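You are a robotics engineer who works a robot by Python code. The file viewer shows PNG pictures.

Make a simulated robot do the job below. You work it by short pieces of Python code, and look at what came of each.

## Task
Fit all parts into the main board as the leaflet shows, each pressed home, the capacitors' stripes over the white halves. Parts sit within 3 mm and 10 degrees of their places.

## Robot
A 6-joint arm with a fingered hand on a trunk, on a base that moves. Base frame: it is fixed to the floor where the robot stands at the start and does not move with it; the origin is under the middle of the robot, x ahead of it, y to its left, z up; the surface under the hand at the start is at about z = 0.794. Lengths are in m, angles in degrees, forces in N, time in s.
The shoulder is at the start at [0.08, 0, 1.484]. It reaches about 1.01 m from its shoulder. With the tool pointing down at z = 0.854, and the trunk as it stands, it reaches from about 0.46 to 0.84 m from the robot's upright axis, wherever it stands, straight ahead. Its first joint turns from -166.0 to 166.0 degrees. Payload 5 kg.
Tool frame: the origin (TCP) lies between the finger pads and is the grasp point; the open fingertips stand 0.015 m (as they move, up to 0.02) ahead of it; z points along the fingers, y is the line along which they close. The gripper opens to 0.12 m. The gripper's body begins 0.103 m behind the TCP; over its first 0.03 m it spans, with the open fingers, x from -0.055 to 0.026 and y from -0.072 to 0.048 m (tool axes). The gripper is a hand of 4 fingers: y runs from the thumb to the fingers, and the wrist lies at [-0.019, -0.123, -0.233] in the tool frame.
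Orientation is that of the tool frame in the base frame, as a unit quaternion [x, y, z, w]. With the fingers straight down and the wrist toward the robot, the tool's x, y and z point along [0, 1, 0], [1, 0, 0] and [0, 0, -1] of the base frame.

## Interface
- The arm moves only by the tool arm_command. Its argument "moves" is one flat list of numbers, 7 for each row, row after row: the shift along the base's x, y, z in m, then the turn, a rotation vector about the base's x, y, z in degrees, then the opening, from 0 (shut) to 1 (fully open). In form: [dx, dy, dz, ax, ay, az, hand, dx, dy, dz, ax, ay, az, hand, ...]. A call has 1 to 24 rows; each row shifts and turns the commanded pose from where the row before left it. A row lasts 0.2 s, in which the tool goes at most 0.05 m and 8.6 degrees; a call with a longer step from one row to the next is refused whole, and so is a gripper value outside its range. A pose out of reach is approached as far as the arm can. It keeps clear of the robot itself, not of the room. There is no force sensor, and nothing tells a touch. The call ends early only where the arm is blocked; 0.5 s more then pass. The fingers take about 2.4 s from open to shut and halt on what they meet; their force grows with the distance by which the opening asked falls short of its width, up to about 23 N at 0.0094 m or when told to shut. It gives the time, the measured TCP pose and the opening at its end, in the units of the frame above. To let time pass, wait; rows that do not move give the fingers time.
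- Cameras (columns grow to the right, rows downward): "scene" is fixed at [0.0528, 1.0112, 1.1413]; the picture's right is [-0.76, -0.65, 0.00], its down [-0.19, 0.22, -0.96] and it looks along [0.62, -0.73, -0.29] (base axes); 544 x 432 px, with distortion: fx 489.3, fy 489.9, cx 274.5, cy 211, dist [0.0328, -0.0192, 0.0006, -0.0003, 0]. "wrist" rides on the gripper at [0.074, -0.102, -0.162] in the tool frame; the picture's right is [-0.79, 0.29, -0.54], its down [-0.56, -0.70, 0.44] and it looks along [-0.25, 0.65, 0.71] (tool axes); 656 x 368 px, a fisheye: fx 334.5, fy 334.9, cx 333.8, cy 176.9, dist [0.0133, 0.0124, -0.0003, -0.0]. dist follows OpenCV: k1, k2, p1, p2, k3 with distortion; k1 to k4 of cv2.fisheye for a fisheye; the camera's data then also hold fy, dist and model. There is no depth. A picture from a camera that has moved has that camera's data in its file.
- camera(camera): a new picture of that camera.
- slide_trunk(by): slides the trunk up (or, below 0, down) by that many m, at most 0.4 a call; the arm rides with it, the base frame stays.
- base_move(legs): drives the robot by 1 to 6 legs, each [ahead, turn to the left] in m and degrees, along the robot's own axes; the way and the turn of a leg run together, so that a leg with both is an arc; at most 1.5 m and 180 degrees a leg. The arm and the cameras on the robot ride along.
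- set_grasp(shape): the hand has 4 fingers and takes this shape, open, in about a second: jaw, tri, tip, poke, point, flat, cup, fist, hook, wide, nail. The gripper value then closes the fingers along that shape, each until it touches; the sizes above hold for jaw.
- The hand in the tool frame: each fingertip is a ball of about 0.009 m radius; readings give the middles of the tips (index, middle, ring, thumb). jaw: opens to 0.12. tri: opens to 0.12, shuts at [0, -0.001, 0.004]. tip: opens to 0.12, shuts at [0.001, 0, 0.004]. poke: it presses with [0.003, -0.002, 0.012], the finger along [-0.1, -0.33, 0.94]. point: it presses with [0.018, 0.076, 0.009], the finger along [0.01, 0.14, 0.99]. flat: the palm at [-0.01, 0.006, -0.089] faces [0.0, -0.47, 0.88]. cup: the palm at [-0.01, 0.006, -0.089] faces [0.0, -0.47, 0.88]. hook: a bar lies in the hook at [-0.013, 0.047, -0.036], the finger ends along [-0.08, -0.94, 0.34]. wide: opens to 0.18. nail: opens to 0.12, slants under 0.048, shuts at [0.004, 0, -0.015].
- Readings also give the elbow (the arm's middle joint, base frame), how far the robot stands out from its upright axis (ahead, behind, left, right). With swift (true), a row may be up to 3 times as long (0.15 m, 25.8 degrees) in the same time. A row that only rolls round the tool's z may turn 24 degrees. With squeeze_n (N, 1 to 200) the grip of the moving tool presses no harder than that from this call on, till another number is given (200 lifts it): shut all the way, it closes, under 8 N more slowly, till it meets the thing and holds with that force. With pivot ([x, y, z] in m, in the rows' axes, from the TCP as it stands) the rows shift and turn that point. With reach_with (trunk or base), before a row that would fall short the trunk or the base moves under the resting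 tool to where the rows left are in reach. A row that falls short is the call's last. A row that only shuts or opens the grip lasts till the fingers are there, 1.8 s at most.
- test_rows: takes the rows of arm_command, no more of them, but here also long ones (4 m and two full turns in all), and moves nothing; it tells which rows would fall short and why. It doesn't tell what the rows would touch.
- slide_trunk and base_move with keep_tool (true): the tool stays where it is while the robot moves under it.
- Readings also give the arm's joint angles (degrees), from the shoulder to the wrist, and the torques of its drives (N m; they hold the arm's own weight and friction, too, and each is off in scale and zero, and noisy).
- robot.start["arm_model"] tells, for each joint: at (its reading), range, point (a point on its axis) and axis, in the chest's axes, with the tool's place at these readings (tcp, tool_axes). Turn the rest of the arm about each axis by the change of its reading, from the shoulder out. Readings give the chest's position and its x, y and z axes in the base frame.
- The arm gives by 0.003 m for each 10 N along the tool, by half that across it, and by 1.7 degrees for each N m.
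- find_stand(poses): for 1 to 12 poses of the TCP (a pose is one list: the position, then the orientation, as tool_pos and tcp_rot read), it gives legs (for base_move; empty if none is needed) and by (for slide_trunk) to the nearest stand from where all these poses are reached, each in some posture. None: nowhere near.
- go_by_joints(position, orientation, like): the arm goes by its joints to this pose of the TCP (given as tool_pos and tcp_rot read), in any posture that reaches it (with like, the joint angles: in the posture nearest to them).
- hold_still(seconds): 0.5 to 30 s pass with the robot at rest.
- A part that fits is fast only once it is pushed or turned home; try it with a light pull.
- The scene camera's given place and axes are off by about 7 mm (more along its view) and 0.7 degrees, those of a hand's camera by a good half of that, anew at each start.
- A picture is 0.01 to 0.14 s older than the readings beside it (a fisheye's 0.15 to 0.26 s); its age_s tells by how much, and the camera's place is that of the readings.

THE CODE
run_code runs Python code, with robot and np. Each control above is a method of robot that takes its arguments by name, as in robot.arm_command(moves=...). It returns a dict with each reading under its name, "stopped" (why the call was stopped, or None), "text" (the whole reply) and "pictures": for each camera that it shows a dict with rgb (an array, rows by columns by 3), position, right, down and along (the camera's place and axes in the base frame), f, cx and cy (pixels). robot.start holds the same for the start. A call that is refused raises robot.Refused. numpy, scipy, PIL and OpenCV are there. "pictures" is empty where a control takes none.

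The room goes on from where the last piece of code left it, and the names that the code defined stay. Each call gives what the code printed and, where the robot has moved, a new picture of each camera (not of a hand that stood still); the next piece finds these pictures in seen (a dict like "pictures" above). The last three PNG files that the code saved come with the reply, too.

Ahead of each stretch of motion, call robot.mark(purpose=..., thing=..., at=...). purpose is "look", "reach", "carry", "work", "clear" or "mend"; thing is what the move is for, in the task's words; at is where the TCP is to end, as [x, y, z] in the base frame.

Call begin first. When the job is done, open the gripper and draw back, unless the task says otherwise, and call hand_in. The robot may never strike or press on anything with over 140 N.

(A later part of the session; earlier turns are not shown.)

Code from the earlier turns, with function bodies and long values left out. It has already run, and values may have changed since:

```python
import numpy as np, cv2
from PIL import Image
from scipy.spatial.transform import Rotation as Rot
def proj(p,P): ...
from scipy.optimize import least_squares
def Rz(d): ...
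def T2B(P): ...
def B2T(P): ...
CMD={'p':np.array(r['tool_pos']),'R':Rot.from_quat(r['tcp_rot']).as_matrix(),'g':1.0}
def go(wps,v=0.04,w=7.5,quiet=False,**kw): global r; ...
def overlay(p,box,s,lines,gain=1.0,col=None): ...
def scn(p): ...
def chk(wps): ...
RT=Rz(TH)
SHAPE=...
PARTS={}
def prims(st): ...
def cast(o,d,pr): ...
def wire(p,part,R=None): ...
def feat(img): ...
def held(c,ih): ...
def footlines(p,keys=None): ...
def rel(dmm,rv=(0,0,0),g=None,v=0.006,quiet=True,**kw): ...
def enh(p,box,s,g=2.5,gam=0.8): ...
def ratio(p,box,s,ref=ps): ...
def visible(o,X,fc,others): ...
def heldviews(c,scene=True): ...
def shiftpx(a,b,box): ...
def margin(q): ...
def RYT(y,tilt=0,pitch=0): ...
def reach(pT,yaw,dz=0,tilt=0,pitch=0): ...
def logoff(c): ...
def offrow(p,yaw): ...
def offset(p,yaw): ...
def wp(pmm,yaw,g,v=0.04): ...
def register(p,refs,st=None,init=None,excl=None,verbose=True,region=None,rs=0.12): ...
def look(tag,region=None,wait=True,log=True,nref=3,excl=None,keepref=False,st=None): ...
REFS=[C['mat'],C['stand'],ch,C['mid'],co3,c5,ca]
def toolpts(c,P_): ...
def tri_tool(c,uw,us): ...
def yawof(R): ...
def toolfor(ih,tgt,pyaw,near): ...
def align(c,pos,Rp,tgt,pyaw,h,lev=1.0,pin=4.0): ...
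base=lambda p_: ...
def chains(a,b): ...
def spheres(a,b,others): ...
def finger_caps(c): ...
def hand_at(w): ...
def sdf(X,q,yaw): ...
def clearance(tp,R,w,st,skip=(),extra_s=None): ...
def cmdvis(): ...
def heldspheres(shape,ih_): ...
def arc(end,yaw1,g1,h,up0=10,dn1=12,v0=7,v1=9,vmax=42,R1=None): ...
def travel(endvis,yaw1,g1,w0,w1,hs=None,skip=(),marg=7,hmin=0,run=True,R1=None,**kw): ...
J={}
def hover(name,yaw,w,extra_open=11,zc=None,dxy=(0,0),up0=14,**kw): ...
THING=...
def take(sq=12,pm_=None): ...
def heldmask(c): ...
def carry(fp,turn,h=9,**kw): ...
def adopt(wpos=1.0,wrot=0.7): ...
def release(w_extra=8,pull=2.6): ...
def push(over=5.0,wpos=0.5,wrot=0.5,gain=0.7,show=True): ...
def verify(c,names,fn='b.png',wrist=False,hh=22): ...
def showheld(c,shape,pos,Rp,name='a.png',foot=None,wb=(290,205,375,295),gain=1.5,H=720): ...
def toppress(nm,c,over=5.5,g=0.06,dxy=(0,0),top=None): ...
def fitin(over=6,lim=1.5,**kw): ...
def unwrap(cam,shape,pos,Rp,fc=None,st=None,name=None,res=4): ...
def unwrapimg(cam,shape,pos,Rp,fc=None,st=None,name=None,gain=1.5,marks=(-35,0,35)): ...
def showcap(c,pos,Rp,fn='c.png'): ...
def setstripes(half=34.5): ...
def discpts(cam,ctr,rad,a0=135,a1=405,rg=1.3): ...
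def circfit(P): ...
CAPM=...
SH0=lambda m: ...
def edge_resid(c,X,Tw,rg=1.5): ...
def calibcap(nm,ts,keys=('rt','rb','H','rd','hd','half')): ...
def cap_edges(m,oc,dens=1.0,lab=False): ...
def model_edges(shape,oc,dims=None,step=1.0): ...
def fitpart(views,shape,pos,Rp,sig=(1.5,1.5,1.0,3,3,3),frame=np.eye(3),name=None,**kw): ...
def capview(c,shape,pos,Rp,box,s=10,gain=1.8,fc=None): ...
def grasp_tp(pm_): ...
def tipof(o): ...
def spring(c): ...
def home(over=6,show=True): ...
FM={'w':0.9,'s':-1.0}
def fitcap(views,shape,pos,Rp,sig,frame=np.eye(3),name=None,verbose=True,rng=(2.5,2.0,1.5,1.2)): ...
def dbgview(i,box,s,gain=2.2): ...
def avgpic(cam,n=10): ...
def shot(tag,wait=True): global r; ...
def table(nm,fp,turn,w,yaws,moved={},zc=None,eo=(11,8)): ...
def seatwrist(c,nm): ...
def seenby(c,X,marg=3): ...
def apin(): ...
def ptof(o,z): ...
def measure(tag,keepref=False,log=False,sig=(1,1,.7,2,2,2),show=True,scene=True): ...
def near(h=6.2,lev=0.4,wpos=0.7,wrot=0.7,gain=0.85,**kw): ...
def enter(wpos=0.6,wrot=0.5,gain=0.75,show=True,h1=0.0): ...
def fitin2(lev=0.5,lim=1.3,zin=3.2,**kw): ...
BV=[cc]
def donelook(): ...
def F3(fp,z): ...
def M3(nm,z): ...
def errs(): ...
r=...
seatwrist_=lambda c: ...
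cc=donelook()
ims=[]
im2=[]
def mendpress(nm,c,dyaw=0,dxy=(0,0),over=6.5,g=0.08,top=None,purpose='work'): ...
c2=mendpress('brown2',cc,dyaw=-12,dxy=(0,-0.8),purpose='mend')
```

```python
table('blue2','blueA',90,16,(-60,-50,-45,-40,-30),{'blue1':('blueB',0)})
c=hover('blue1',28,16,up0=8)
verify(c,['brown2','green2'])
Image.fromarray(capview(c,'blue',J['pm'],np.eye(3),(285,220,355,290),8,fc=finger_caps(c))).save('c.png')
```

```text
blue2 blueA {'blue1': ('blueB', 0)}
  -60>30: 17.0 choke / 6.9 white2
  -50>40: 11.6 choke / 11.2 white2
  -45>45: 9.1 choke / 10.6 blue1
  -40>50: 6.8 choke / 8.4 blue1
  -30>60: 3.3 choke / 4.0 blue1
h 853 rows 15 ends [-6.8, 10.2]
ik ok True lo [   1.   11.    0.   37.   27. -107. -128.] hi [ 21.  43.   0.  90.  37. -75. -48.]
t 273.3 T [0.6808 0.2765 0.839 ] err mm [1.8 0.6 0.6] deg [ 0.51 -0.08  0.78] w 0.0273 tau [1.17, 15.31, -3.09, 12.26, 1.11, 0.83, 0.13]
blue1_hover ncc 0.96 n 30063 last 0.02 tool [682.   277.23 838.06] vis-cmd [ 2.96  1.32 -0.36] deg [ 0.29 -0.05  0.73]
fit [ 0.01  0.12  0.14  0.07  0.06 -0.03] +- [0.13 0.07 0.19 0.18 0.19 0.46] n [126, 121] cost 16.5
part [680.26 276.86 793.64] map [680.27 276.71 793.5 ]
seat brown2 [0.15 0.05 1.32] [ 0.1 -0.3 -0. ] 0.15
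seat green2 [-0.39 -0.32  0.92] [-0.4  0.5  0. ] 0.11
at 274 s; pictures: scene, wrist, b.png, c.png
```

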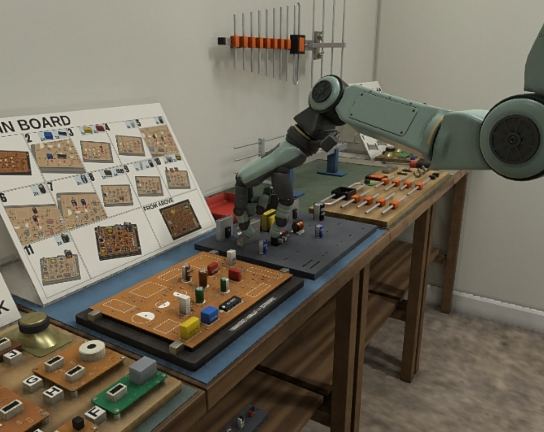

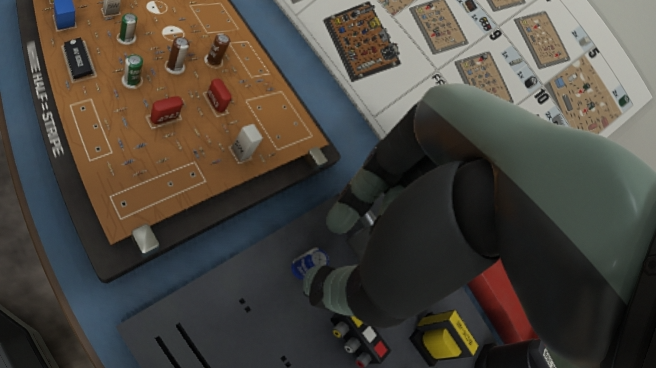

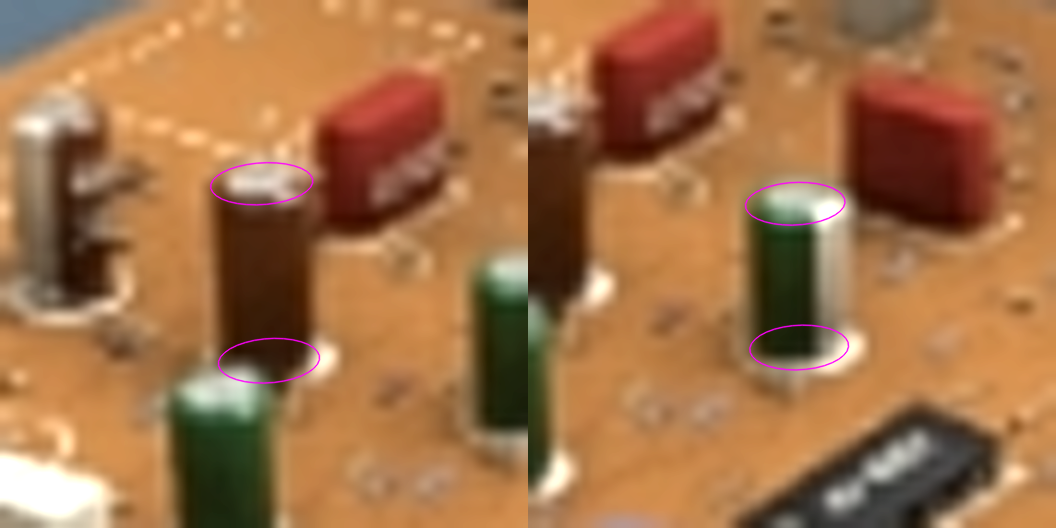

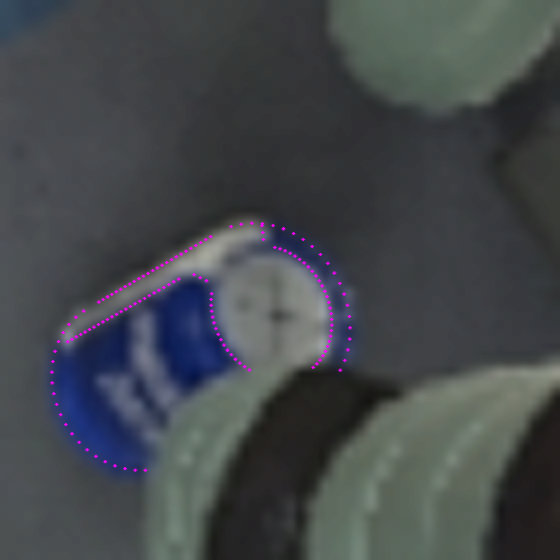

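```python
for nm in('brown2','brown1','green2','green1','white1'): seatwrist(c,nm)
BV.append(c)
CMD['R']=RT@Rot.from_rotvec(np.radians([0.15,0,0.45])).as_matrix()@RT.T@CMD['R']
take(16)
c=carry('blueB',0)
```

```text
wrist seat brown2 [-0.18  0.05  0.57] [-0.3 -0.1 -1. ] 0.34
wrist seat brown1 [-0.17  0.14  0.34] [0.1 0.2 0.9] 0.26
wrist seat green2 [-0.23  0.08  0.32] [-0.2 -0.1 -1.7] 0.29
wrist seat green1 [ 0.06 -0.02  0.5 ] [-0.  -0.  -1.7] 0.21
wrist seat white1 [-0.27  0.04  1.09] [-0.3  0.8  1.1] 0.38
corr [ -0.3  -0.8 -22.1]
t 276.4 grip w 0.0134 tips [0.0016, 0.0128, 0.0043] [-0.0004, -0.0153, 0.0032] err [3.7 1.7 0.4] None
blue1_grip ncc 0.99 n 33630 last 0.01 tool [683.26 276.89 815.55] vis-cmd [ 4.54  1.82 -0.81] deg [ 0.13 -0.04  0.33]
fit [ 1.11  1.02  0.22 -1.24 -3.59  2.74] +- [0.18 0.08 0.23 0.42 0.56 1.02] n [95, 75] cost 20.0
in hand [ 0.66 -0.37 21.78]
h 867 rows 13 ends [15.3, 13.5]
ik ok True lo [ -8.   8.   0.  84.  11. -78. -52.] hi [ 21.  11.   0.  98.  29. -65. -18.]
t 279.4 T [0.6873 0.4978 0.8355] err mm [ 3.   1.1 -0. ] deg [0.23 0.12 0.6 ] w 0.0134 tau [1.61, 13.24, -2.63, 13.1, 0.82, 1.54, 0.17]
blue1_over ncc 0.94 n 19454 last 0.02 tool [688.78 498.55 834.55] vis-cmd [ 4.43  1.84 -0.96] deg [0.39 0.08 0.35]
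fit [ 0.01 -0.44 -0.91 -0.87 -0.73 -0.72] +- [0.14 0.19 0.25 0.57 0.5  1.18] n [86, 69] cost 17.7
pred [1.61 1.25 9.38] fit [ 1.6   0.98 10.31] rot [-1.4 -4.6  1.1] top [-0.41  1.6 ] tips [0.0016, 0.0128, 0.0043] [-0.0004, -0.0153, 0.0032] tau [0.4, 14.9, -2.66, 12.99, 0.62, 1.38, 0.24]
at 280 s; pictures: scene, wrist, a.png
```

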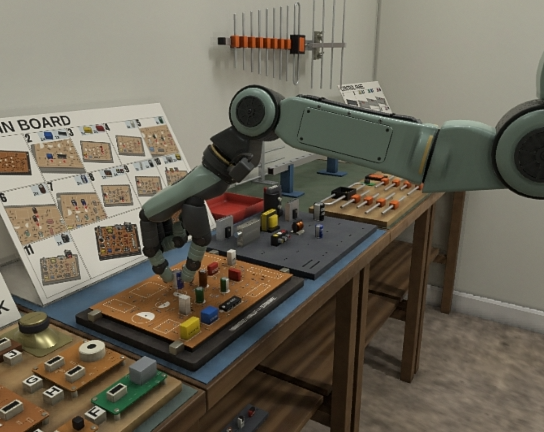

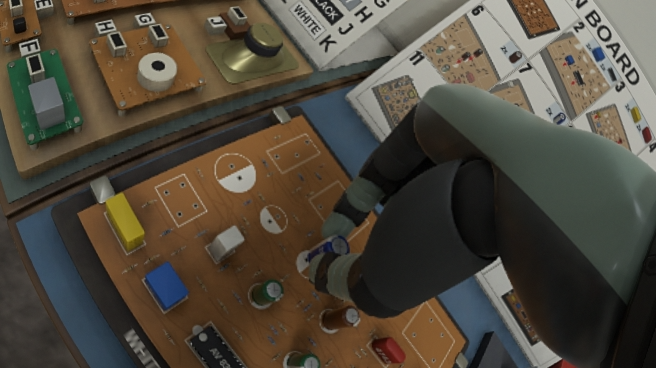

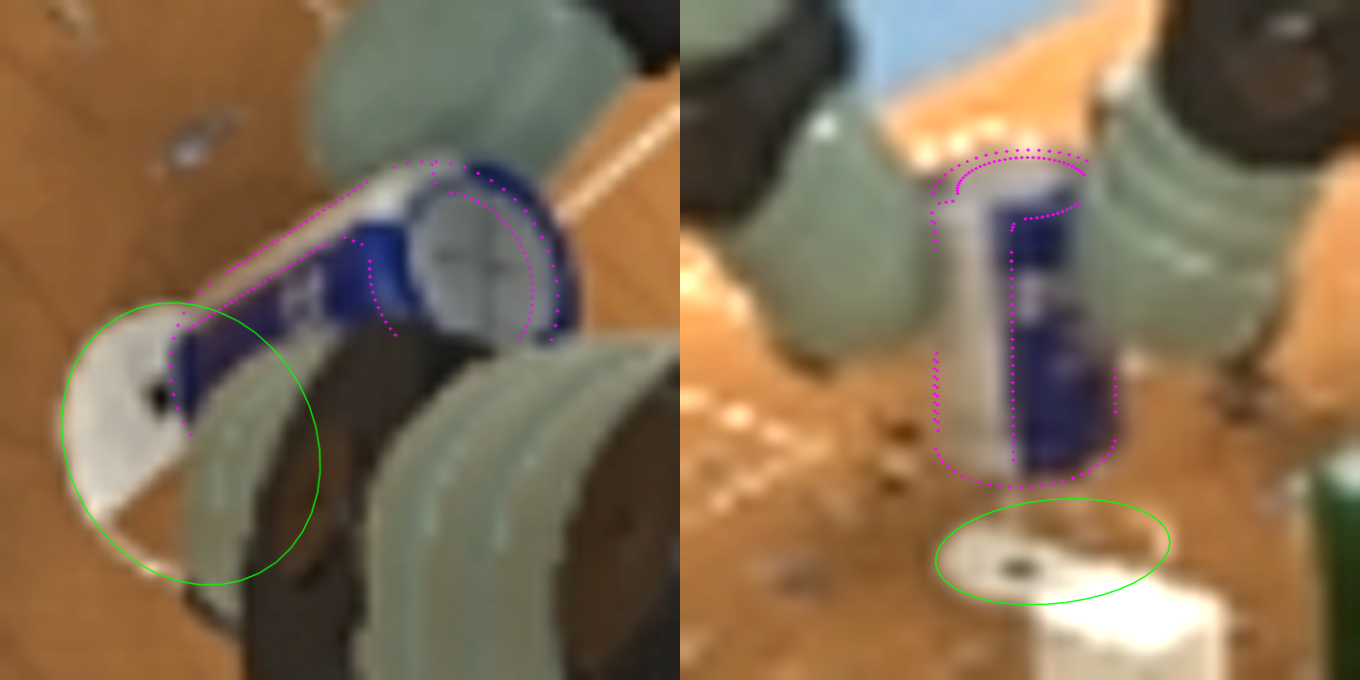

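```python
DCH={'green':[0.6,0,0.4],'brown':[0,0.4,0.6],'blue':[0.6,0.4,0],'big':[.33,.33,.33]}
def edge_disc(c,X,Xout,shape,rg):
    u=proj(c,T2B(X/1000)); nr=proj(c,T2B(Xout[0]/1000))-u; tg=proj(c,T2B(Xout[1]/1000))-u; tg/=np.linalg.norm(tg,axis=1)[:,None]; n2=np.c_[-tg[:,1],tg[:,0]]; nr=n2*np.sign((n2*nr).sum(1))[:,None]
    ss=np.arange(-rg-0.5,rg+0.51,0.1); G=(np.sqrt(c['rgb'].astype(np.float32)+8)@np.array(DCH[shape],np.float32))*1.73; prof=0
    for tt in(-1,0,1):
        q=u[:,None]+nr[:,None]*ss[None,:,None]+tg[:,None]*tt*0.8; prof=prof+cv2.remap(G,q[...,0].astype(np.float32),q[...,1].astype(np.float32),cv2.INTER_CUBIC)/3
    g=prof[:,:-10]-prof[:,10:]; s2=ss[5:-5]; j=(g*np.exp(-0.5*(s2/(rg*1.6))**2)).argmax(1)
    for _ in range(6):
        ar=np.arange(len(j)); jl=np.maximum(j-1,0); jr=np.minimum(j+1,len(s2)-1); j=np.where(g[ar,jl]>g[ar,j],jl,np.where(g[ar,jr]>g[ar,j],jr,j))
    gm=g[np.arange(len(j)),j]; return u+nr*s2[j][:,None],nr,np.clip((gm-0.35)/1.0,0,1)*(j>0)*(j<len(s2)-1)
def fitcap(views,shape,pos,Rp,sig,frame=np.eye(3),name=None,verbose=True,rng=(4.5,3.0,2.0,1.5,1.2)):
    m=CAPM[shape]; mid=np.array([0,0,m['H']*0.75]); x=np.zeros(6)
    def pose(x):
        R=Rot.from_rotvec(np.radians(frame@x[3:])).as_matrix()@Rp; return pos+Rp@mid+frame@x[:3]-R@mid,R
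    for it,rg in enumerate(rng):
        p_,R_=pose(x); data=[]
        for c,fc,st in views:
            o=B2T(c['position'])*1000; Pm,Tm,K=cap_edges(m,R_.T@(o-p_),lab=True); X=p_+Pm@R_.T; isscene=c['rgb'].shape[1]==544
            dd=np.linalg.norm(fc[0]-o,axis=1)-np.linalg.norm(p_+R_@mid-o); fr=dd<(3 if isscene else 0)
            fc=(fc[0][fr],fc[1][fr]+(FM['s'] if isscene else FM['w'])) if fr.any() else None
            ok=visible(o,X,fc,[q for q in prims(st) if q[0] in PARTS and q[0]!=name] if st else None)&((K!=0)|(m['Rn']>10))
            if p_[1]>330: ok&=~((K==1)&(np.abs(np.degrees(np.arctan2(Pm[:,0],Pm[:,1])))<m['half']+4))
            if isscene: ok&=(K!=4)&(K!=5)
            if it==0: ok&=K==5
            Pm,Tm,X,K=Pm[ok],Tm[ok],X[ok],K[ok]
            if len(Pm)<3: continue
            ut,nr,w=edge_resid(c,X,Tm@R_.T,min(rg,2.5)*(0.7 if isscene else 1)); k=K==5
            if k.any(): ut[k],nr[k],w[k]=edge_disc(c,X[k],(p_+(Pm[k]*[1.05,1.05,1])@R_.T,X[k]+0.1*Tm[k]@R_.T),shape,rg)
            sc=np.linalg.norm(proj(c,T2B((X+0.1*Tm@R_.T)/1000))-proj(c,T2B(X/1000)),axis=1)
            data.append((c,Pm,ut,nr,w*np.sqrt(np.minimum(sc*10,1.3)/2.5)*(1.3 if isscene else 1)))
        if not data: continue
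        sg=np.array(sig)*([1,1,1,.1,.1,.1] if it==0 else 1); sc_=1.0 if it==0 else 0.4
        def f(x):
            p_,R_=pose(x); res=[]
            for c,Pm,ut,nr,w in data:
                e=((proj(c,T2B((p_+Pm@R_.T)/1000))-ut)*nr).sum(1)/sc_; res.append(w*np.sign(e)*np.sqrt(2*np.log1p(e*e/2))*(sc_/0.4))
            return np.concatenate(res+[x/sg])
        s=least_squares(f,x); x=s.x
    cov=np.linalg.inv(s.jac.T@s.jac); p_,R_=pose(x); J['dbg']=[(c,proj(c,T2B((p_+Pm@R_.T)/1000)),ut,w) for c,Pm,ut,nr,w in data]
    if verbose: print('fit',x.round(2),'+-',np.sqrt(np.diag(cov)).round(2),'n',[int((d[4]>0.1).sum()) for d in data],'cost %.1f'%s.cost)
    return pose(x)+(s.cost/sum((d[4]**2).sum() for d in data),)
g=J['grip']; o=fitpart(heldviews(g),'blue',J['pm'],np.eye(3),sig=(1.5,1.5,.3,1.5,1.5,2),name='blue1'); J['ih']=(g['tR'].T@(o[0]-g['tp']),g['tR'].T@o[1]); print(J['ih'][0]); im0=dbgview(0,(295,222,360,287),8)
c=J['c']; pos,Rp=held(c,J['ih']); o=fitpart(heldviews(c),'blue',pos,Rp,sig=(1,.6,.7,1.5,1.6,5),frame=c['tR'],name='blue1'); J['fit']=o; J['pred']=(pos,Rp)
print((pos-J['tgt']).round(2),(o[0]-J['tgt']).round(2),np.degrees(Rot.from_matrix(o[1]).as_rotvec()).round(1))
s_=scn(c['scene']); v=proj(s_,T2B((c['tp']+[0,0,-11])/1000))[0].round().astype(int)
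Image.fromarray(np.hstack([im0,dbgview(0,(295,222,360,287),8),cv2.resize(dbgview(1,(v[0]-18,v[1]-18,v[0]+18,v[1]+18),12,1.8),(520,520))])).save('b.png')
```

```text
fit [2.54 0.72 0.83 0.43 2.27 2.12] +- [0.17 0.08 0.22 0.4  0.5  0.93] n [105, 78] cost 26.3
[ 1.15537086 -0.77907608 21.20272641]
fit [-0.11 -0.1  -0.27  0.53 -0.25 -0.96] +- [0.13 0.18 0.27 0.52 0.46 0.97] n [99, 53] cost 8.9
[1.02 1.5  9.96] [ 0.86  1.19 10.24] [0.1 2.8 0.7]
at 280 s; pictures: b.png
```

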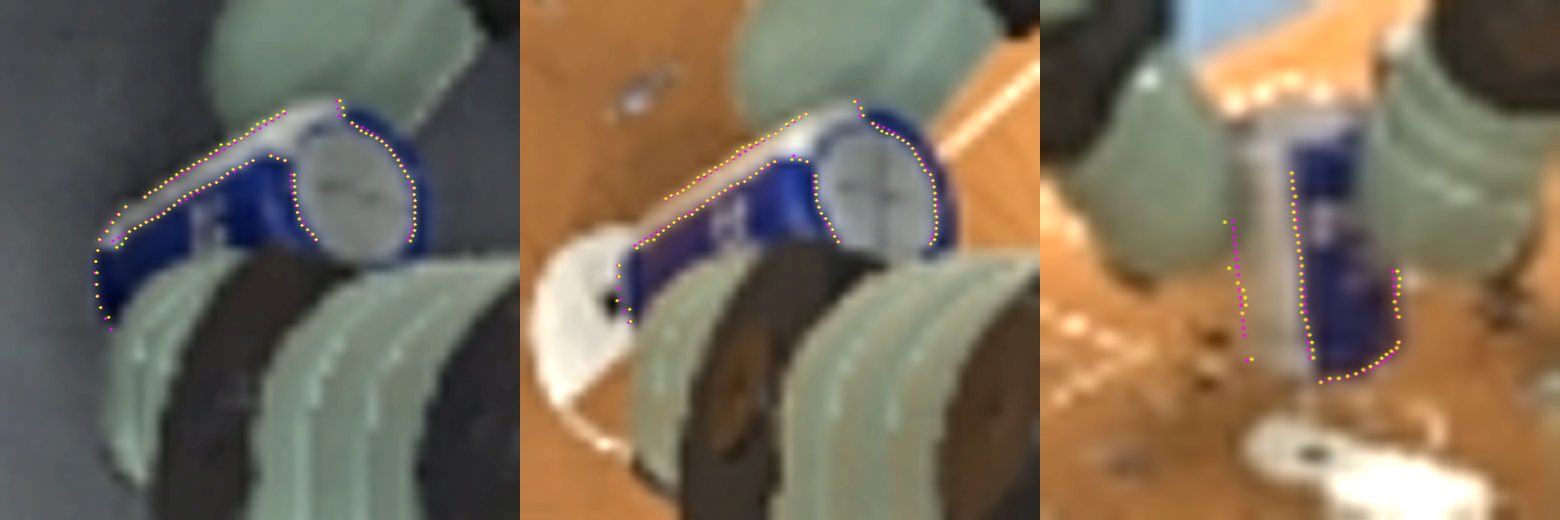

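```python
def home(over=7,show=True):
    z=J['pred'][0][2]-J['tgt'][2]; rel([0,0,-(z+over-spring(J['c']))],v=0.002); c=measure('home',sig=(.6,.6,1.5,2,2,2),show=show); J['home']=c
    ok=J['pred'][0][2]-J['tgt'][2]<0.2 and J['fit'][0][2]-J['tgt'][2]<0.8; print('spring %.1f'%spring(c),'SEATED' if ok else 'NOT SEATED'); return ok
ok=fitin2(lev=0.85,wrot=0.9)
if ok:
    release(); cc=donelook()
    for nm in('blue1','brown2','green1','white2'): seatwrist(cc,nm)
```

```text
align [-1.79 -1.21 -3.94] [-0.1 -2.3 -0.6]
blue1_near ncc 0.98 n 20248 last 0.02 tool [687.36 497.68 831.51] vis-cmd [ 4.52  1.99 -0.05] deg [0.35 0.21 0.2 ]
fit [ 0.25  0.   -0.08 -1.16  1.02  0.26] +- [0.13 0.19 0.27 0.53 0.48 0.98] n [89, 57] cost 10.5
pred [0.27 0.33 7.11] fit [0.37 1.03 7.19] rot [ 1.4 -0.1 -0.4] top [0.34 0.4 ] tips [0.0016, 0.0128, 0.0043] [0.0016, -0.0147, 0.0032] tau [1.25, 12.48, -3.09, 11.37, 0.27, 1.04, 0.06]
last corr [-0.35 -0.67 -0.7 ] [-0.  -0.   0.3]
blue1_in ncc 0.98 n 20885 last 0.01 tool [687.77 497.3  826.41] vis-cmd [5.2  2.12 2.01] deg [ 0.13 -0.14  0.3 ]
fit [ 0.02 -0.12 -0.62  0.55  0.44 -1.69] +- [0.14 0.2  0.31 0.51 0.46 0.95] n [93, 77] cost 11.0
pred [0.86 0.29 2.05] fit [0.48 0.28 2.67] rot [0.6 0.6 1.8] top [0.74 0.03] tips [0.0016, 0.0128, 0.0043] [0.0006, -0.0149, 0.0025] tau [1.66, 11.2, -2.24, 8.41, 0.22, 0.85, 0.11]
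entered to 2.1 spring 2.1
blue1_home ncc 0.98 n 21121 last 0.03 tool [687.27 497.34 823.09] vis-cmd [4.7  2.16 5.67] deg [ 0.23 -0.35  0.29]
fit [-0.13  0.06 -1.05 -0.39  0.23 -1.34] +- [0.14 0.18 0.29 0.6  0.57 1.03] n [89, 72] cost 14.6
pred [ 0.44  0.36 -1.27] fit [ 0.58  0.38 -0.21] rot [ 0.9 -0.6  1.4] top [ 0.34 -0.03] tips [0.0016, 0.0128, 0.0043] [0.0006, -0.0149, 0.0025] tau [1.95, 8.3, -2.82, 6.77, -0.2, 0.04, 0.04]
spring 5.7 SEATED
blue1_pull ncc 0.98 n 21019 last 0.04 tool [687.28 497.47 824.1 ] vis-cmd [ 4.71  2.29 -1.63] deg [0.07 0.06 0.32]
pull: tool rose 1.02 spring -1.6 tau [1.16, 15.43, -2.88, 13.52, 0.63, 1.6, 0.28]
t 287.3 grip w 0.0264 tips [0.0012, 0.0207, 0.0037] [-0.0003, -0.0218, 0.003] err [3.1 2.6 1. ] None
blue1_done ncc 0.98 n 20915 last 0.02 tool [687.45 497.46 824.89] vis-cmd [ 4.88  2.27 -0.85] deg [0.07 0.03 0.28]
wrist seat blue1 [0.11 0.19 0.26] [ 0.5 -0.4 -0.6] 0.27
wrist seat brown2 [0.1  0.15 0.24] [ 0.3 -0.2 -0. ] 0.21
wrist seat green1 [0.03 0.09 0.23] [0.  0.  2.7] 0.32
wrist seat white2 [-0.05  0.17 -0.55] [0.8 0.1 1.9] 0.26
at 287 s; pictures: scene, wrist, a.png
```

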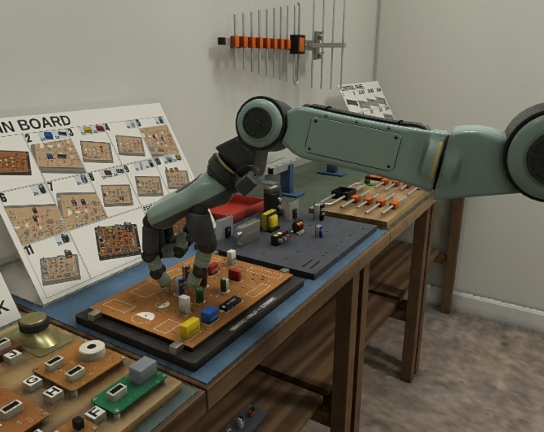

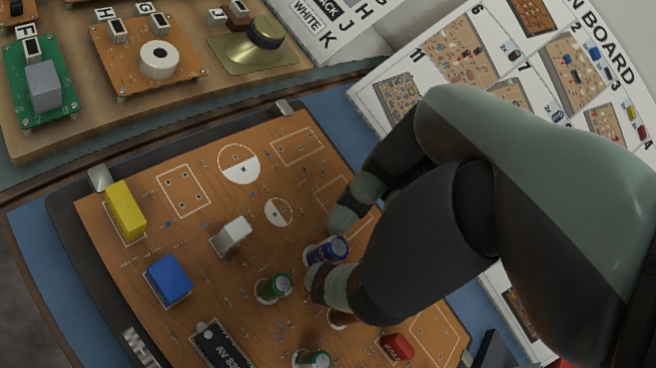

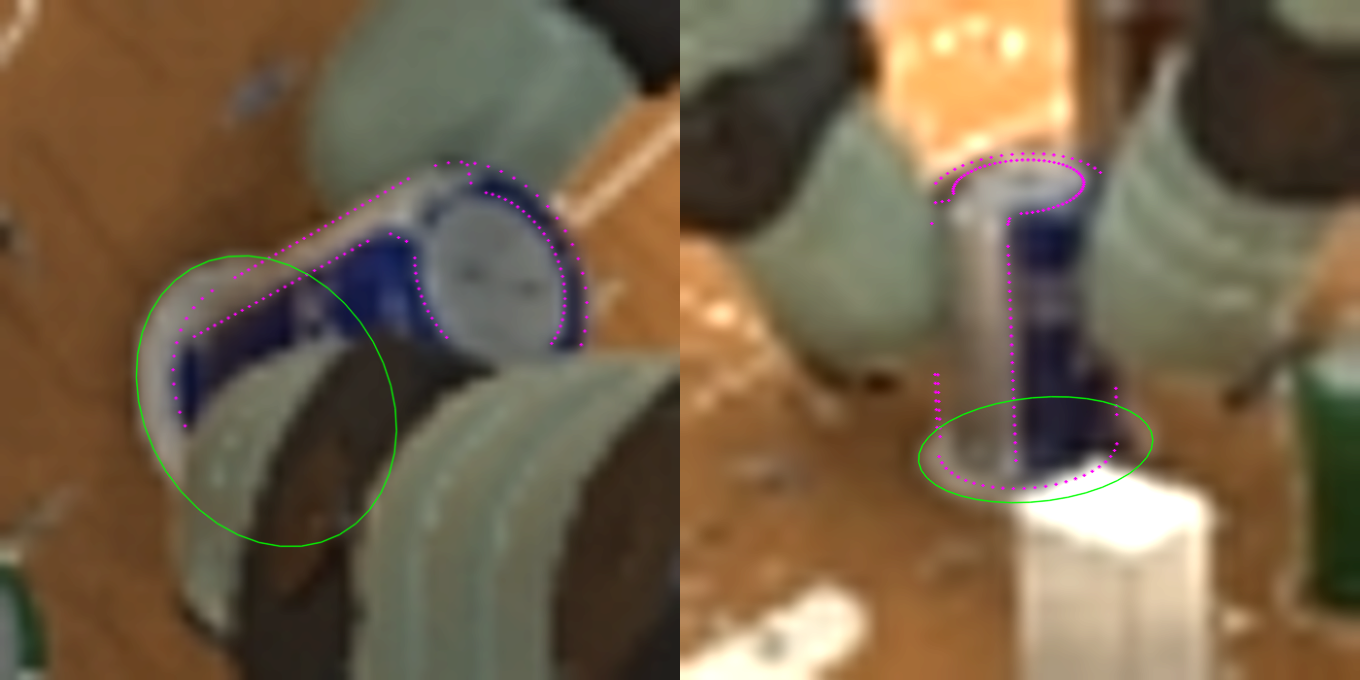

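```python
c=hover('blue2',-47,16)
verify(c,['blue1'])
if np.linalg.norm(J['pm']-PARTS['blue2']['p'])<1.5:
    take(16)
    c=carry('blueA',90)
```

```text
h 853 rows 15 ends [2.0, 10.1]
ik ok True lo [ -8.  -0.   0.  91. -17. -70. -19.] hi [ 21.   7.   0. 104.  11. -61.  29.]
t 290.8 T [0.6308 0.1438 0.8381] err mm [ 1.6  3.2 -0.1] deg [0.15 0.29 0.2 ] w 0.0229 tau [0.4, 13.16, -3.0, 13.04, -0.49, 1.45, 0.2]
blue2_hover ncc 0.95 n 36999 last 0.03 tool [630.74 142.99 836.13] vis-cmd [ 1.49  2.39 -2.11] deg [0.31 0.27 0.26]
fit [ 0.28  0.42  0.13  0.03 -0.05 -0.15] +- [0.06 0.18 0.25 0.19 0.18 0.44] n [123, 93] cost 16.0
part [630.44 144.04 793.63] map [630.14 143.61 793.5 ]
seat blue1 [-0.21 -0.21  0.43] [-0.4  0.5 -0.1] 0.24
corr [ -0.9  -1.2 -20.1]
t 293.5 grip w 0.0059 tips [0.0034, 0.012, 0.0059] [0.0002, -0.0158, 0.0025] err [ 1.9  1.9 -0.9] None
blue2_grip ncc 0.99 n 41781 last 0.03 tool [630.09 140.9  815.71] vis-cmd [ 1.75  1.52 -2.4 ] deg [0.28 0.25 0.25]
fit [ 0.04 -0.56 -0.06  1.33  0.4   0.54] +- [0.09 0.21 0.26 0.63 0.53 1.09] n [98, 63] cost 11.3
in hand [ 2.   -1.83 22.27]
h 867 rows 18 ends [14.1, 11.8]
ik ok True lo [ -9.   0.   0.  87. -17. -72. -35.] hi [ 22.  12.   0. 106.  20. -66.  29.]
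t 297.6 T [0.687  0.5369 0.8359] err mm [3.  1.4 0.1] deg [-0.1   0.05  0.11] w 0.0052 tau [1.84, 15.94, -2.93, 12.26, 1.0, 1.38, 0.18]
blue2_over ncc 0.98 n 13851 last 0.02 tool [688.86 537.67 834.69] vis-cmd [ 4.87  2.12 -1.14] deg [-0.    0.07  0.09]
fit [ 1.04 -0.19  0.6   0.2   0.33 -0.9 ] +- [0.11 0.13 0.22 0.61 0.48 0.9 ] n [91, 59] cost 5.9
pred [1.52 0.96 9.03] fit [0.55 1.62 8.44] rot [-0.   1.5  1. ] top [1.21 1.65] tips [0.0034, 0.012, 0.0059] [0.0013, -0.016, 0.0042] tau [0.73, 16.53, -2.71, 11.83, 1.03, 1.23, 0.24]
at 298 s; pictures: scene, wrist, b.png, a.png
```

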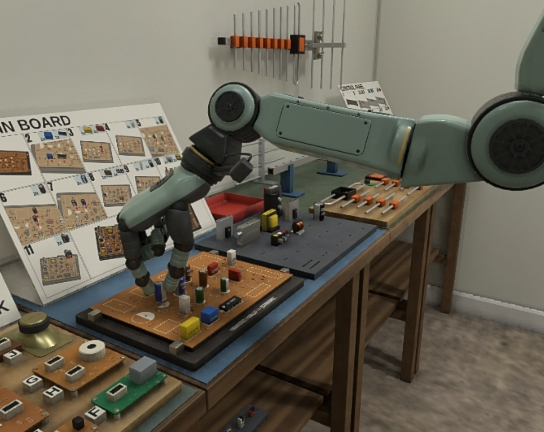

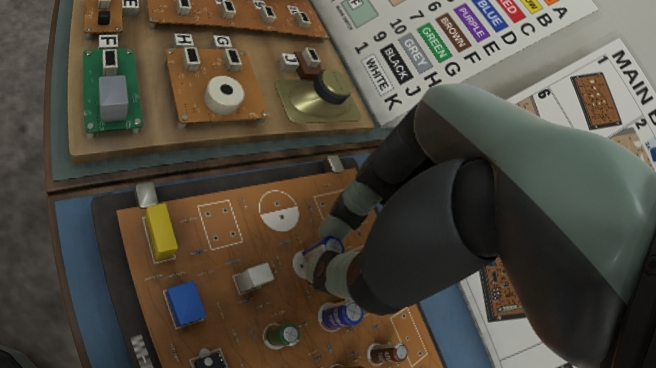

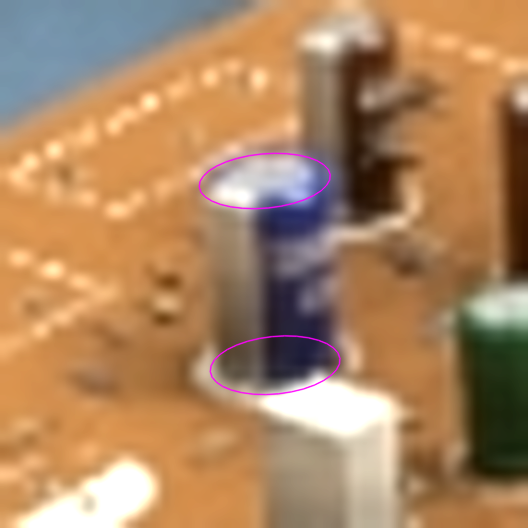

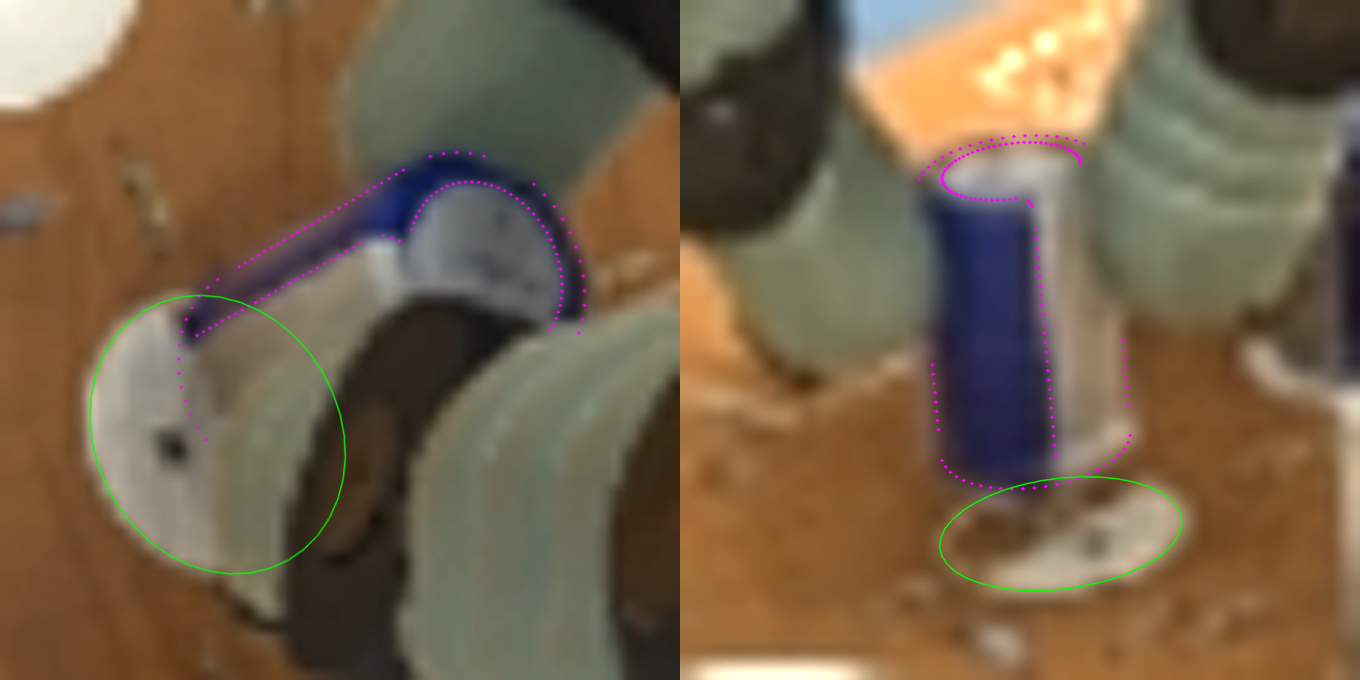

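```python
ok=fitin2(lev=0.7,wrot=0.8)
if ok:
    release(); cc=donelook()
    for nm in('blue2','blue1','brown1','green1'): seatwrist(cc,nm)
```

```text
align [-1.2  -1.56 -2.3 ] [ 0.  -1.  -0.8]
blue2_near ncc 0.99 n 14400 last 0.04 tool [688.5  536.   833.23] vis-cmd [ 5.54  1.78 -0.29] deg [0.05 0.01 0.44]
fit [ 0.67 -0.35  0.09  0.39 -0.66  3.69] +- [0.1  0.13 0.21 0.61 0.48 0.96] n [93, 67] cost 12.5
pred [ 0.82 -0.11  7.04] fit [ 0.15 -0.07  6.95] rot [-0.6  0.2 -3.4] top [0.26 0.21] tips [0.0034, 0.012, 0.0059] [0.0022, -0.0161, 0.0051] tau [0.8, 15.63, -2.85, 11.42, 0.93, 1.06, 0.13]
last corr [-0.43  0.14 -0.7 ] [ 0.  -0.   1.5]
blue2_in ncc 0.98 n 14513 last 0.02 tool [688.14 536.51 829.17] vis-cmd [5.49 2.19 2.63] deg [ 0.07 -0.21  0.31]
fit [ 0.38 -0.37 -0.59  1.07 -0.53  2.14] +- [0.11 0.14 0.23 0.63 0.47 0.96] n [92, 64] cost 12.3
pred [0.12 0.35 2.91] fit [-0.57  0.01  3.49] rot [-1.4  0.5 -2.3] top [-0.35  0.61] tips [0.0034, 0.012, 0.0059] [0.0022, -0.0161, 0.0051] tau [0.48, 13.1, -2.63, 8.91, 0.76, 0.94, 0.16]
entered to 2.9 spring 2.9
blue2_home ncc 0.98 n 14750 last 0.04 tool [688.22 536.09 825.77] vis-cmd [5.57 1.77 6.21] deg [ 0.15 -0.31  0.27]
fit [ 0.36 -0.55 -1.19 -0.34  0.4   1.77] +- [0.11 0.13 0.22 0.67 0.46 0.95] n [93, 62] cost 11.0
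pred [ 0.24 -0.03 -0.5 ] fit [-0.44  0.04  0.67] rot [ 0.4  0.  -1.9] top [-0.44 -0.12] tips [0.0034, 0.012, 0.0059] [0.0022, -0.0161, 0.0051] tau [-0.64, 10.2, -2.68, 6.97, 0.53, 0.26, 0.11]
spring 6.5 SEATED
blue2_pull ncc 0.98 n 14669 last 0.03 tool [687.97 536.16 826.47] vis-cmd [ 5.32  1.84 -2.19] deg [ 0.   -0.03  0.28]
pull: tool rose 0.70 spring -1.9 tau [-0.38, 16.84, -2.25, 13.46, 1.63, 1.26, 0.35]
t 305.5 grip w 0.0252 tips [0.0024, 0.0206, 0.0052] [0.0004, -0.0233, 0.0029] err [ 2.6  1.5 -0.5] None
blue2_done ncc 0.98 n 14543 last 0.01 tool [687.86 536.81 827.11] vis-cmd [ 5.22  2.49 -1.56] deg [ 0.06 -0.06  0.3 ]
wrist seat blue2 [-0.04  0.2   0.27] [-0.2  0.  -0.9] 0.22
wrist seat blue1 [-0.02 -0.08 -0.06] [-0.2  0.  -0.1] 0.26
wrist seat brown1 [-0.02  0.21  0.17] [ 0.5  0.2 -1.8] 0.28
wrist seat green1 [0.01 0.19 0.16] [0.2 0.1 0. ] 0.22
at 306 s; pictures: scene, wrist, a.png
```

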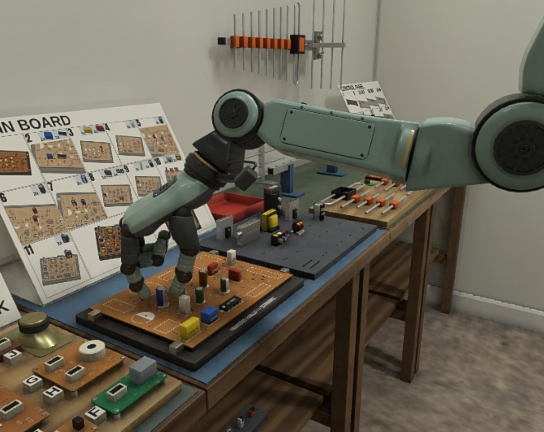

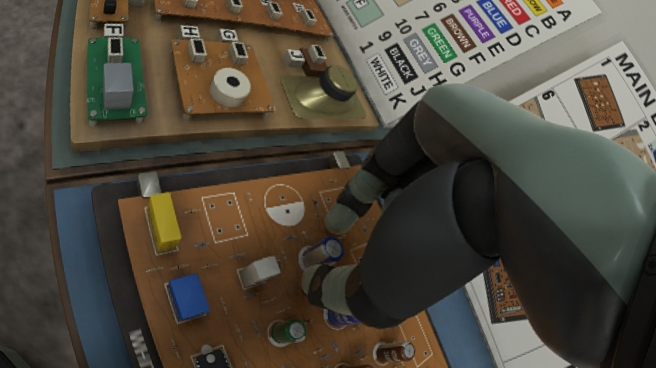

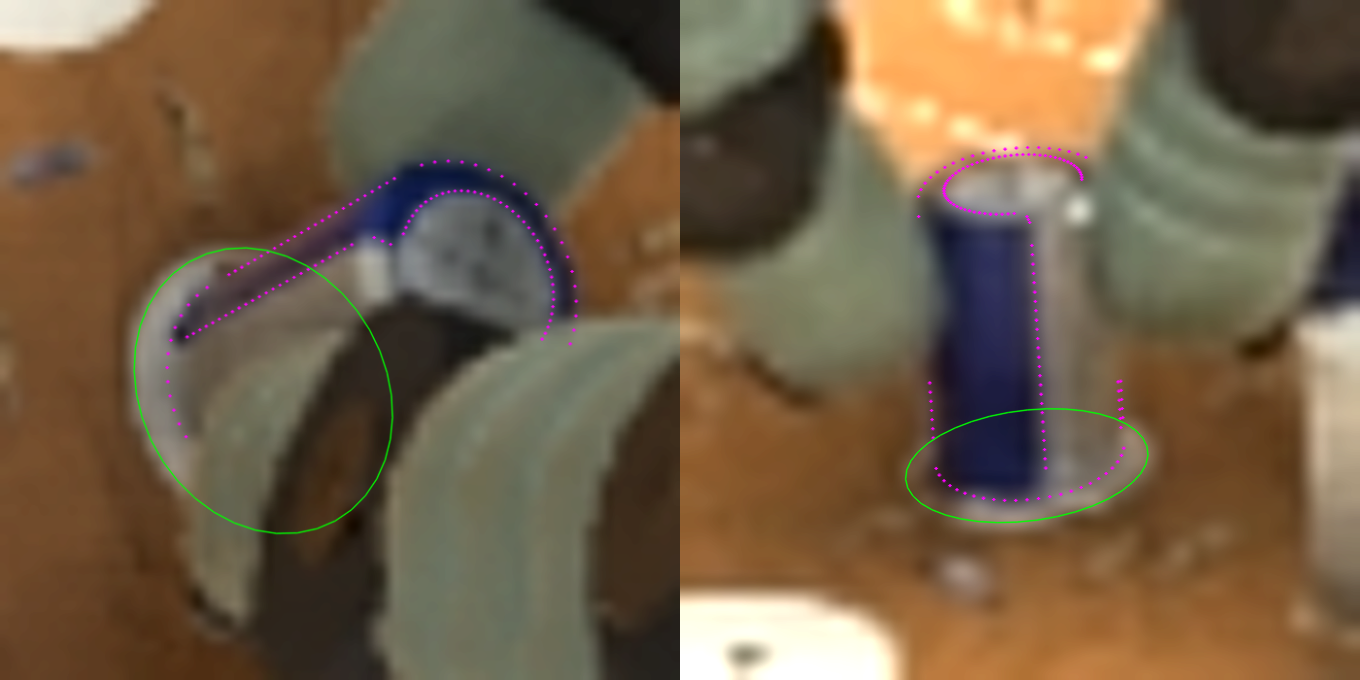

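```python
RF={x['tag']:x for x in REFS}
def gallery(nm,tags,k=30,s=6,zc=12,wire_=True,gain=1.8,ncol=4,shape=None):
    v=PARTS[nm]; ims=[]
    for t in tags:
        c=scn(RF[t[2:]]['scene']) if t.startswith('s:') else RF[t]; kk=k if not t.startswith('s:') else k//2; ss=s if not t.startswith('s:') else 2*s
        u=proj(c,T2B((v['p']+[0,0,zc])/1000))[0].round().astype(int); Hh,Ww=c['rgb'].shape[:2]; u=np.array([np.clip(u[0],kk,Ww-kk),np.clip(u[1],kk,Hh-kk)])
        im=overlay(c,(u[0]-kk,u[1]-kk,u[0]+kk,u[1]+kk),ss,wire(c,v) if wire_ else [],gain); im=cv2.resize(im,(2*k*s,2*k*s)); cv2.putText(im,t,(3,14),0,0.45,(0,255,255)); ims.append(im)
    while len(ims)%ncol: ims.append(ims[0]*0)
    return np.vstack([np.hstack(ims[i:i+ncol]) for i in range(0,len(ims),ncol)])
print(list(RF))
Image.fromarray(gallery('choke',['mat','white2_hover','green2_hover','brown2_hover','yellow_hover','red2_hover','white1_hover','s:blue2_over'],k=32,wire_=False,gain=2.2)).save('b.png')
```

```text
['mat', 'stand', 'relay_hover', 'mid', 'relay_over3', 'relay_done', 'ic_hover', 'ic_over', 'yellow_hover', 'yellow_over', 'red1_hover', 'red1_over', 'red1_done', 'red2_hover', 'red2_over', 'white1_hover', 'white1_over', 'white2_hover', 'white2_over', 'green1_hover', 'green1_over', 'green2_hover', 'green2_over', 'brown1_hover', 'brown1_over', 'brown2_hover', 'brown2_over', 'blue1_hover', 'blue1_over', 'blue2_hover', 'blue2_over']
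at 306 s; pictures: b.png
```

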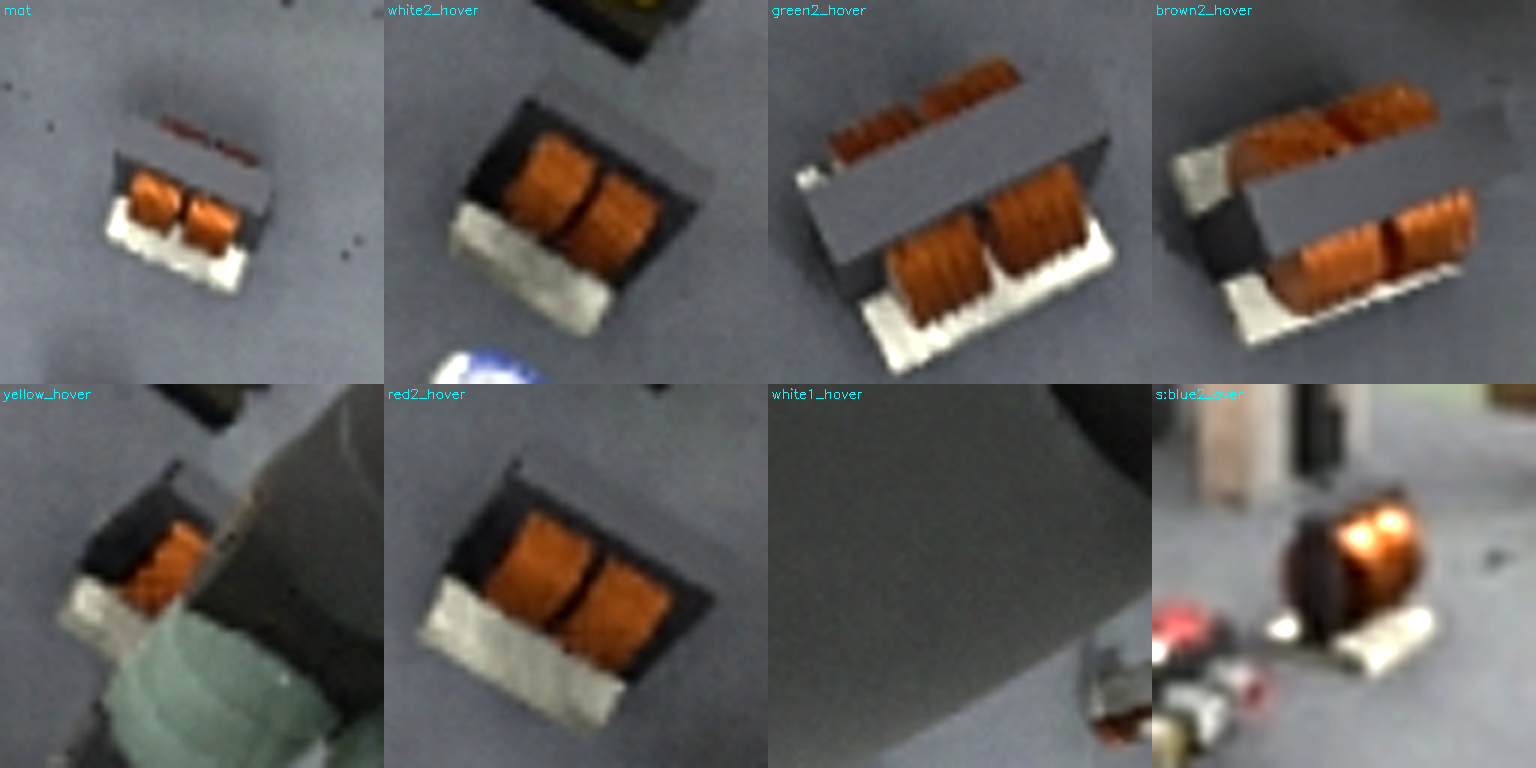

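```python
GEN={}
PERM={'c':[0,1,2],'h':[0,2,1],'n':[1,2,0]}   # columns: two across, then the axis
# primitive: (kind, centre(3), size(3), flags); kind b box, c/h/n cylinder along z/l/n, m flat rectangle (one size 0), o flat circle (one size 0)
def gen_edges(model,nom,oc):
    P_=[];T_=[];K=[]
    def seg(a,b,L,k):
        n=max(2,int(round(L*0.9))); t=np.linspace(min(.3,1.0/L),1-min(.3,1.0/L),n)[:,None]; P_.append(a+t*(b-a)); T_.append(np.tile((b-a)/np.linalg.norm(b-a),(n,1))); K.extend([k]*n)
    for k,((kind,ce,sz,fl),(_,_,sn,_)) in enumerate(zip(model,nom)):
        if not fl: continue
        ce=np.array(ce,float); sz=np.array(sz,float); E=np.eye(3)
        if kind in'bm':
            for ax in range(3):
                if sn[ax]==0: continue
                o1,o2=[i for i in range(3) if i!=ax]
                for s1 in((-1,1) if sn[o1] else(0,)):
                    for s2 in((-1,1) if sn[o2] else(0,)):
                        b=ce+E[o1]*s1*sz[o1]/2+E[o2]*s2*sz[o2]/2; seg(b-E[ax]*sz[ax]/2,b+E[ax]*sz[ax]/2,sn[ax],k)
        else:
            if kind=='o': i2=list(sn).index(0); i0,i1=[i for i in range(3) if i!=i2]
            else: i0,i1,i2=PERM[kind]
            n=int(2.8*sn[i0]); t=np.linspace(0,2*np.pi,n,endpoint=False); u=np.cos(t)[:,None]*E[i0]+np.sin(t)[:,None]*E[i1]; tg=-np.sin(t)[:,None]*E[i0]+np.cos(t)[:,None]*E[i1]
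            for s in((-1,1) if kind!='o' else(0,)): P_.append(ce+u*sz[i0]/2+E[i2]*s*sz[i2]/2); T_.append(tg); K.extend([k]*n)
            if kind!='o':
                v=(oc-ce)[[i0,i1]]; a0=np.arctan2(v[1],v[0]); da=np.arccos(min(1,sz[i0]/2/np.linalg.norm(v)))
                for a in(a0-da,a0+da):
                    b=ce+(np.cos(a)*E[i0]+np.sin(a)*E[i1])*sz[i0]/2; seg(b-E[i2]*sz[i2]/2,b+E[i2]*sz[i2]/2,sn[i2],k)
    return np.vstack(P_),np.vstack(T_),np.array(K)
def gen_vis(model,oc,Pm):
    d=Pm-oc; D=np.linalg.norm(d,axis=1); d=d/D[:,None]; ok=np.ones(len(Pm),bool)
    for kind,ce,sz,fl in model:
        if kind in'mo': continue
        pm=PERM.get(kind,[0,1,2]); ce=np.array(ce,float)[pm]; sz=np.array(sz,float)[pm]-0.3
        T,I=cast(oc[pm],d[:,pm],[('s',('b' if kind=='b' else'c',ce[0],ce[1],ce[2]-sz[2]/2,ce[2]+sz[2]/2,sz[0],sz[1],1),0)]); ok&=T>D-0.05
    return ok
def gen_data(c,fc,st,name,model,nom,p_,R_,rg,floor=True):
    o=B2T(c['position'])*1000; oc=R_.T@(o-p_); Pm,Tm,K=gen_edges(model,nom,oc); X=p_+Pm@R_.T; isscene=c['rgb'].shape[1]==544
    if fc is not None: fc=(fc[0],fc[1]+(-0.5 if isscene else 0.6))
    ok=gen_vis(model,oc,Pm)&visible(o,X,fc,[q for q in prims(st) if q[0] in PARTS and q[0]!=name] if st else None)
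    u=proj(c,T2B(X/1000)); Hh,Ww=c['rgb'].shape[:2]; ok&=(u[:,0]>4)&(u[:,0]<Ww-4)&(u[:,1]>4)&(u[:,1]<Hh-4)
    if not isscene: ok&=~HANDM[np.clip(u[:,1].astype(int),0,367),np.clip(u[:,0].astype(int),0,655)]
    if ok.sum()<3: return None
    ut,nr,w=edge_resid(c,X[ok],Tm[ok]@R_.T,rg*(0.75 if isscene else 1)); sc=np.linalg.norm(proj(c,T2B((X[ok]+0.1*Tm[ok]@R_.T)/1000))-u[ok],axis=1)
    return dict(c=c,oc=oc,ok=ok,Pm=Pm[ok],K=K[ok],ut=ut,nr=nr,w=w*np.sqrt(np.minimum(sc*10,1.3)/2.5))
HANDM=np.zeros((368,656),np.uint8); cv2.fillPoly(HANDM,[np.array([(425,85),(470,82),(656,165),(656,368),(540,368),(500,275),(400,320),(372,300),(365,240),(420,170)])],1); HANDM=HANDM>0
def rob(e,w): e=e/0.4; return w*np.sign(e)*np.sqrt(2*np.log1p(e*e/2))
def getview(t):
    c=RF[t[2:] if t.startswith('s:') else t]; fc=finger_caps(c) if 'tp' in c else None
    return (scn(c['scene']) if t.startswith('s:') else c),fc,c.get('state')
def fitdims(nm,mf,d0,tags,sg=1.5,rng=(3,2.5,2,1.5,1.2,1.2)):
    keys=list(d0); nom=mf(d0); p0=PARTS[nm]['p'].copy(); x0=np.r_[0,0,[d0[k] for k in keys]]; x=x0.copy(); V=[getview(t) for t in tags]
    for rg in rng:
        data=[gen_data(c,fc,st,nm,mf(dict(zip(keys,x[2:]))),nom,p0+[*x[:2],0],np.eye(3),rg) for c,fc,st in V]; data=[d for d in data if d]
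        def f(x):
            m=mf(dict(zip(keys,x[2:]))); res=[]
            for d in data:
                Pm=gen_edges(m,nom,d['oc'])[0][d['ok']]; d['u']=proj(d['c'],T2B((p0+[*x[:2],0]+Pm)/1000)); res.append(rob(((d['u']-d['ut'])*d['nr']).sum(1),d['w']))
            return np.concatenate(res+[(x-x0)/sg])
        s=least_squares(f,x,max_nfev=8); x=s.x; f(x)
    dd=dict(zip(keys,[round(float(v),2) for v in x[2:]])); print(nm,x[:2].round(2),dd,'cost/w %.2f'%(s.cost/sum((d['w']**2).sum() for d in data))); return x[:2],dd,data
def dotview(d,u,size=380,gain=2.0,pad=6):
    lo=u.min(0)-pad; hi=u.max(0)+pad; k=int(max(hi-lo)/2)+1; ce=((lo+hi)/2).round().astype(int); Hh,Ww=d['c']['rgb'].shape[:2]; ce=np.array([np.clip(ce[0],k,Ww-k),np.clip(ce[1],k,Hh-k)])
    box=(ce[0]-k,ce[1]-k,ce[0]+k,ce[1]+k); s=max(1,int(np.ceil(size/(2*k)))); im=overlay(d['c'],box,s,[],gain)
    for a,ww in zip(u,d['w']): cv2.circle(im,tuple(int(v) for v in((a-box[:2]+.5)*s-.5)*16),15,(255,0,255) if ww>0.1 else (0,200,255),-1,cv2.LINE_AA,4)
    return cv2.resize(im,(size,size),interpolation=cv2.INTER_AREA)
def showdims(data,fn='b.png',ncol=4,size=380,gain=2.0):
    ims=[dotview(d,d['u'],size,gain) for d in data]
    while len(ims)%ncol: ims.append(ims[0]*0)
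    Image.fromarray(np.vstack([np.hstack(ims[i:i+ncol]) for i in range(0,len(ims),ncol)])).save(fn)
def m_choke(d): return [('b',(0,0,d['bh']/2),(d['bn'],d['bl'],d['bh']),1),('b',(0,0,(d['H']+d['bh'])/2),(d['cn'],d['cl'],d['H']-d['bh']),1)]+[('h',(0,s*d['ko'],d['kz']),(d['kd'],d['kl'],d['kd']),1) for s in(-1,1)]
dx,dch,data=fitdims('choke',m_choke,dict(bh=3,bn=20,bl=26,H=24,cn=8,cl=27,ko=5.2,kz=13.5,kd=18,kl=9),['mat','white2_hover','green2_hover','brown2_hover','red2_hover','blue2_hover','relay_hover','s:blue2_over'])
showdims(data)
```

```text
choke [-0.12  0.53] {'bh': 3.51, 'bn': 20.72, 'bl': 24.21, 'H': 26.05, 'cn': 7.03, 'cl': 26.81, 'ko': 4.98, 'kz': 13.44, 'kd': 18.26, 'kl': 8.02} cost/w 0.31
at 306 s; pictures: b.png
```

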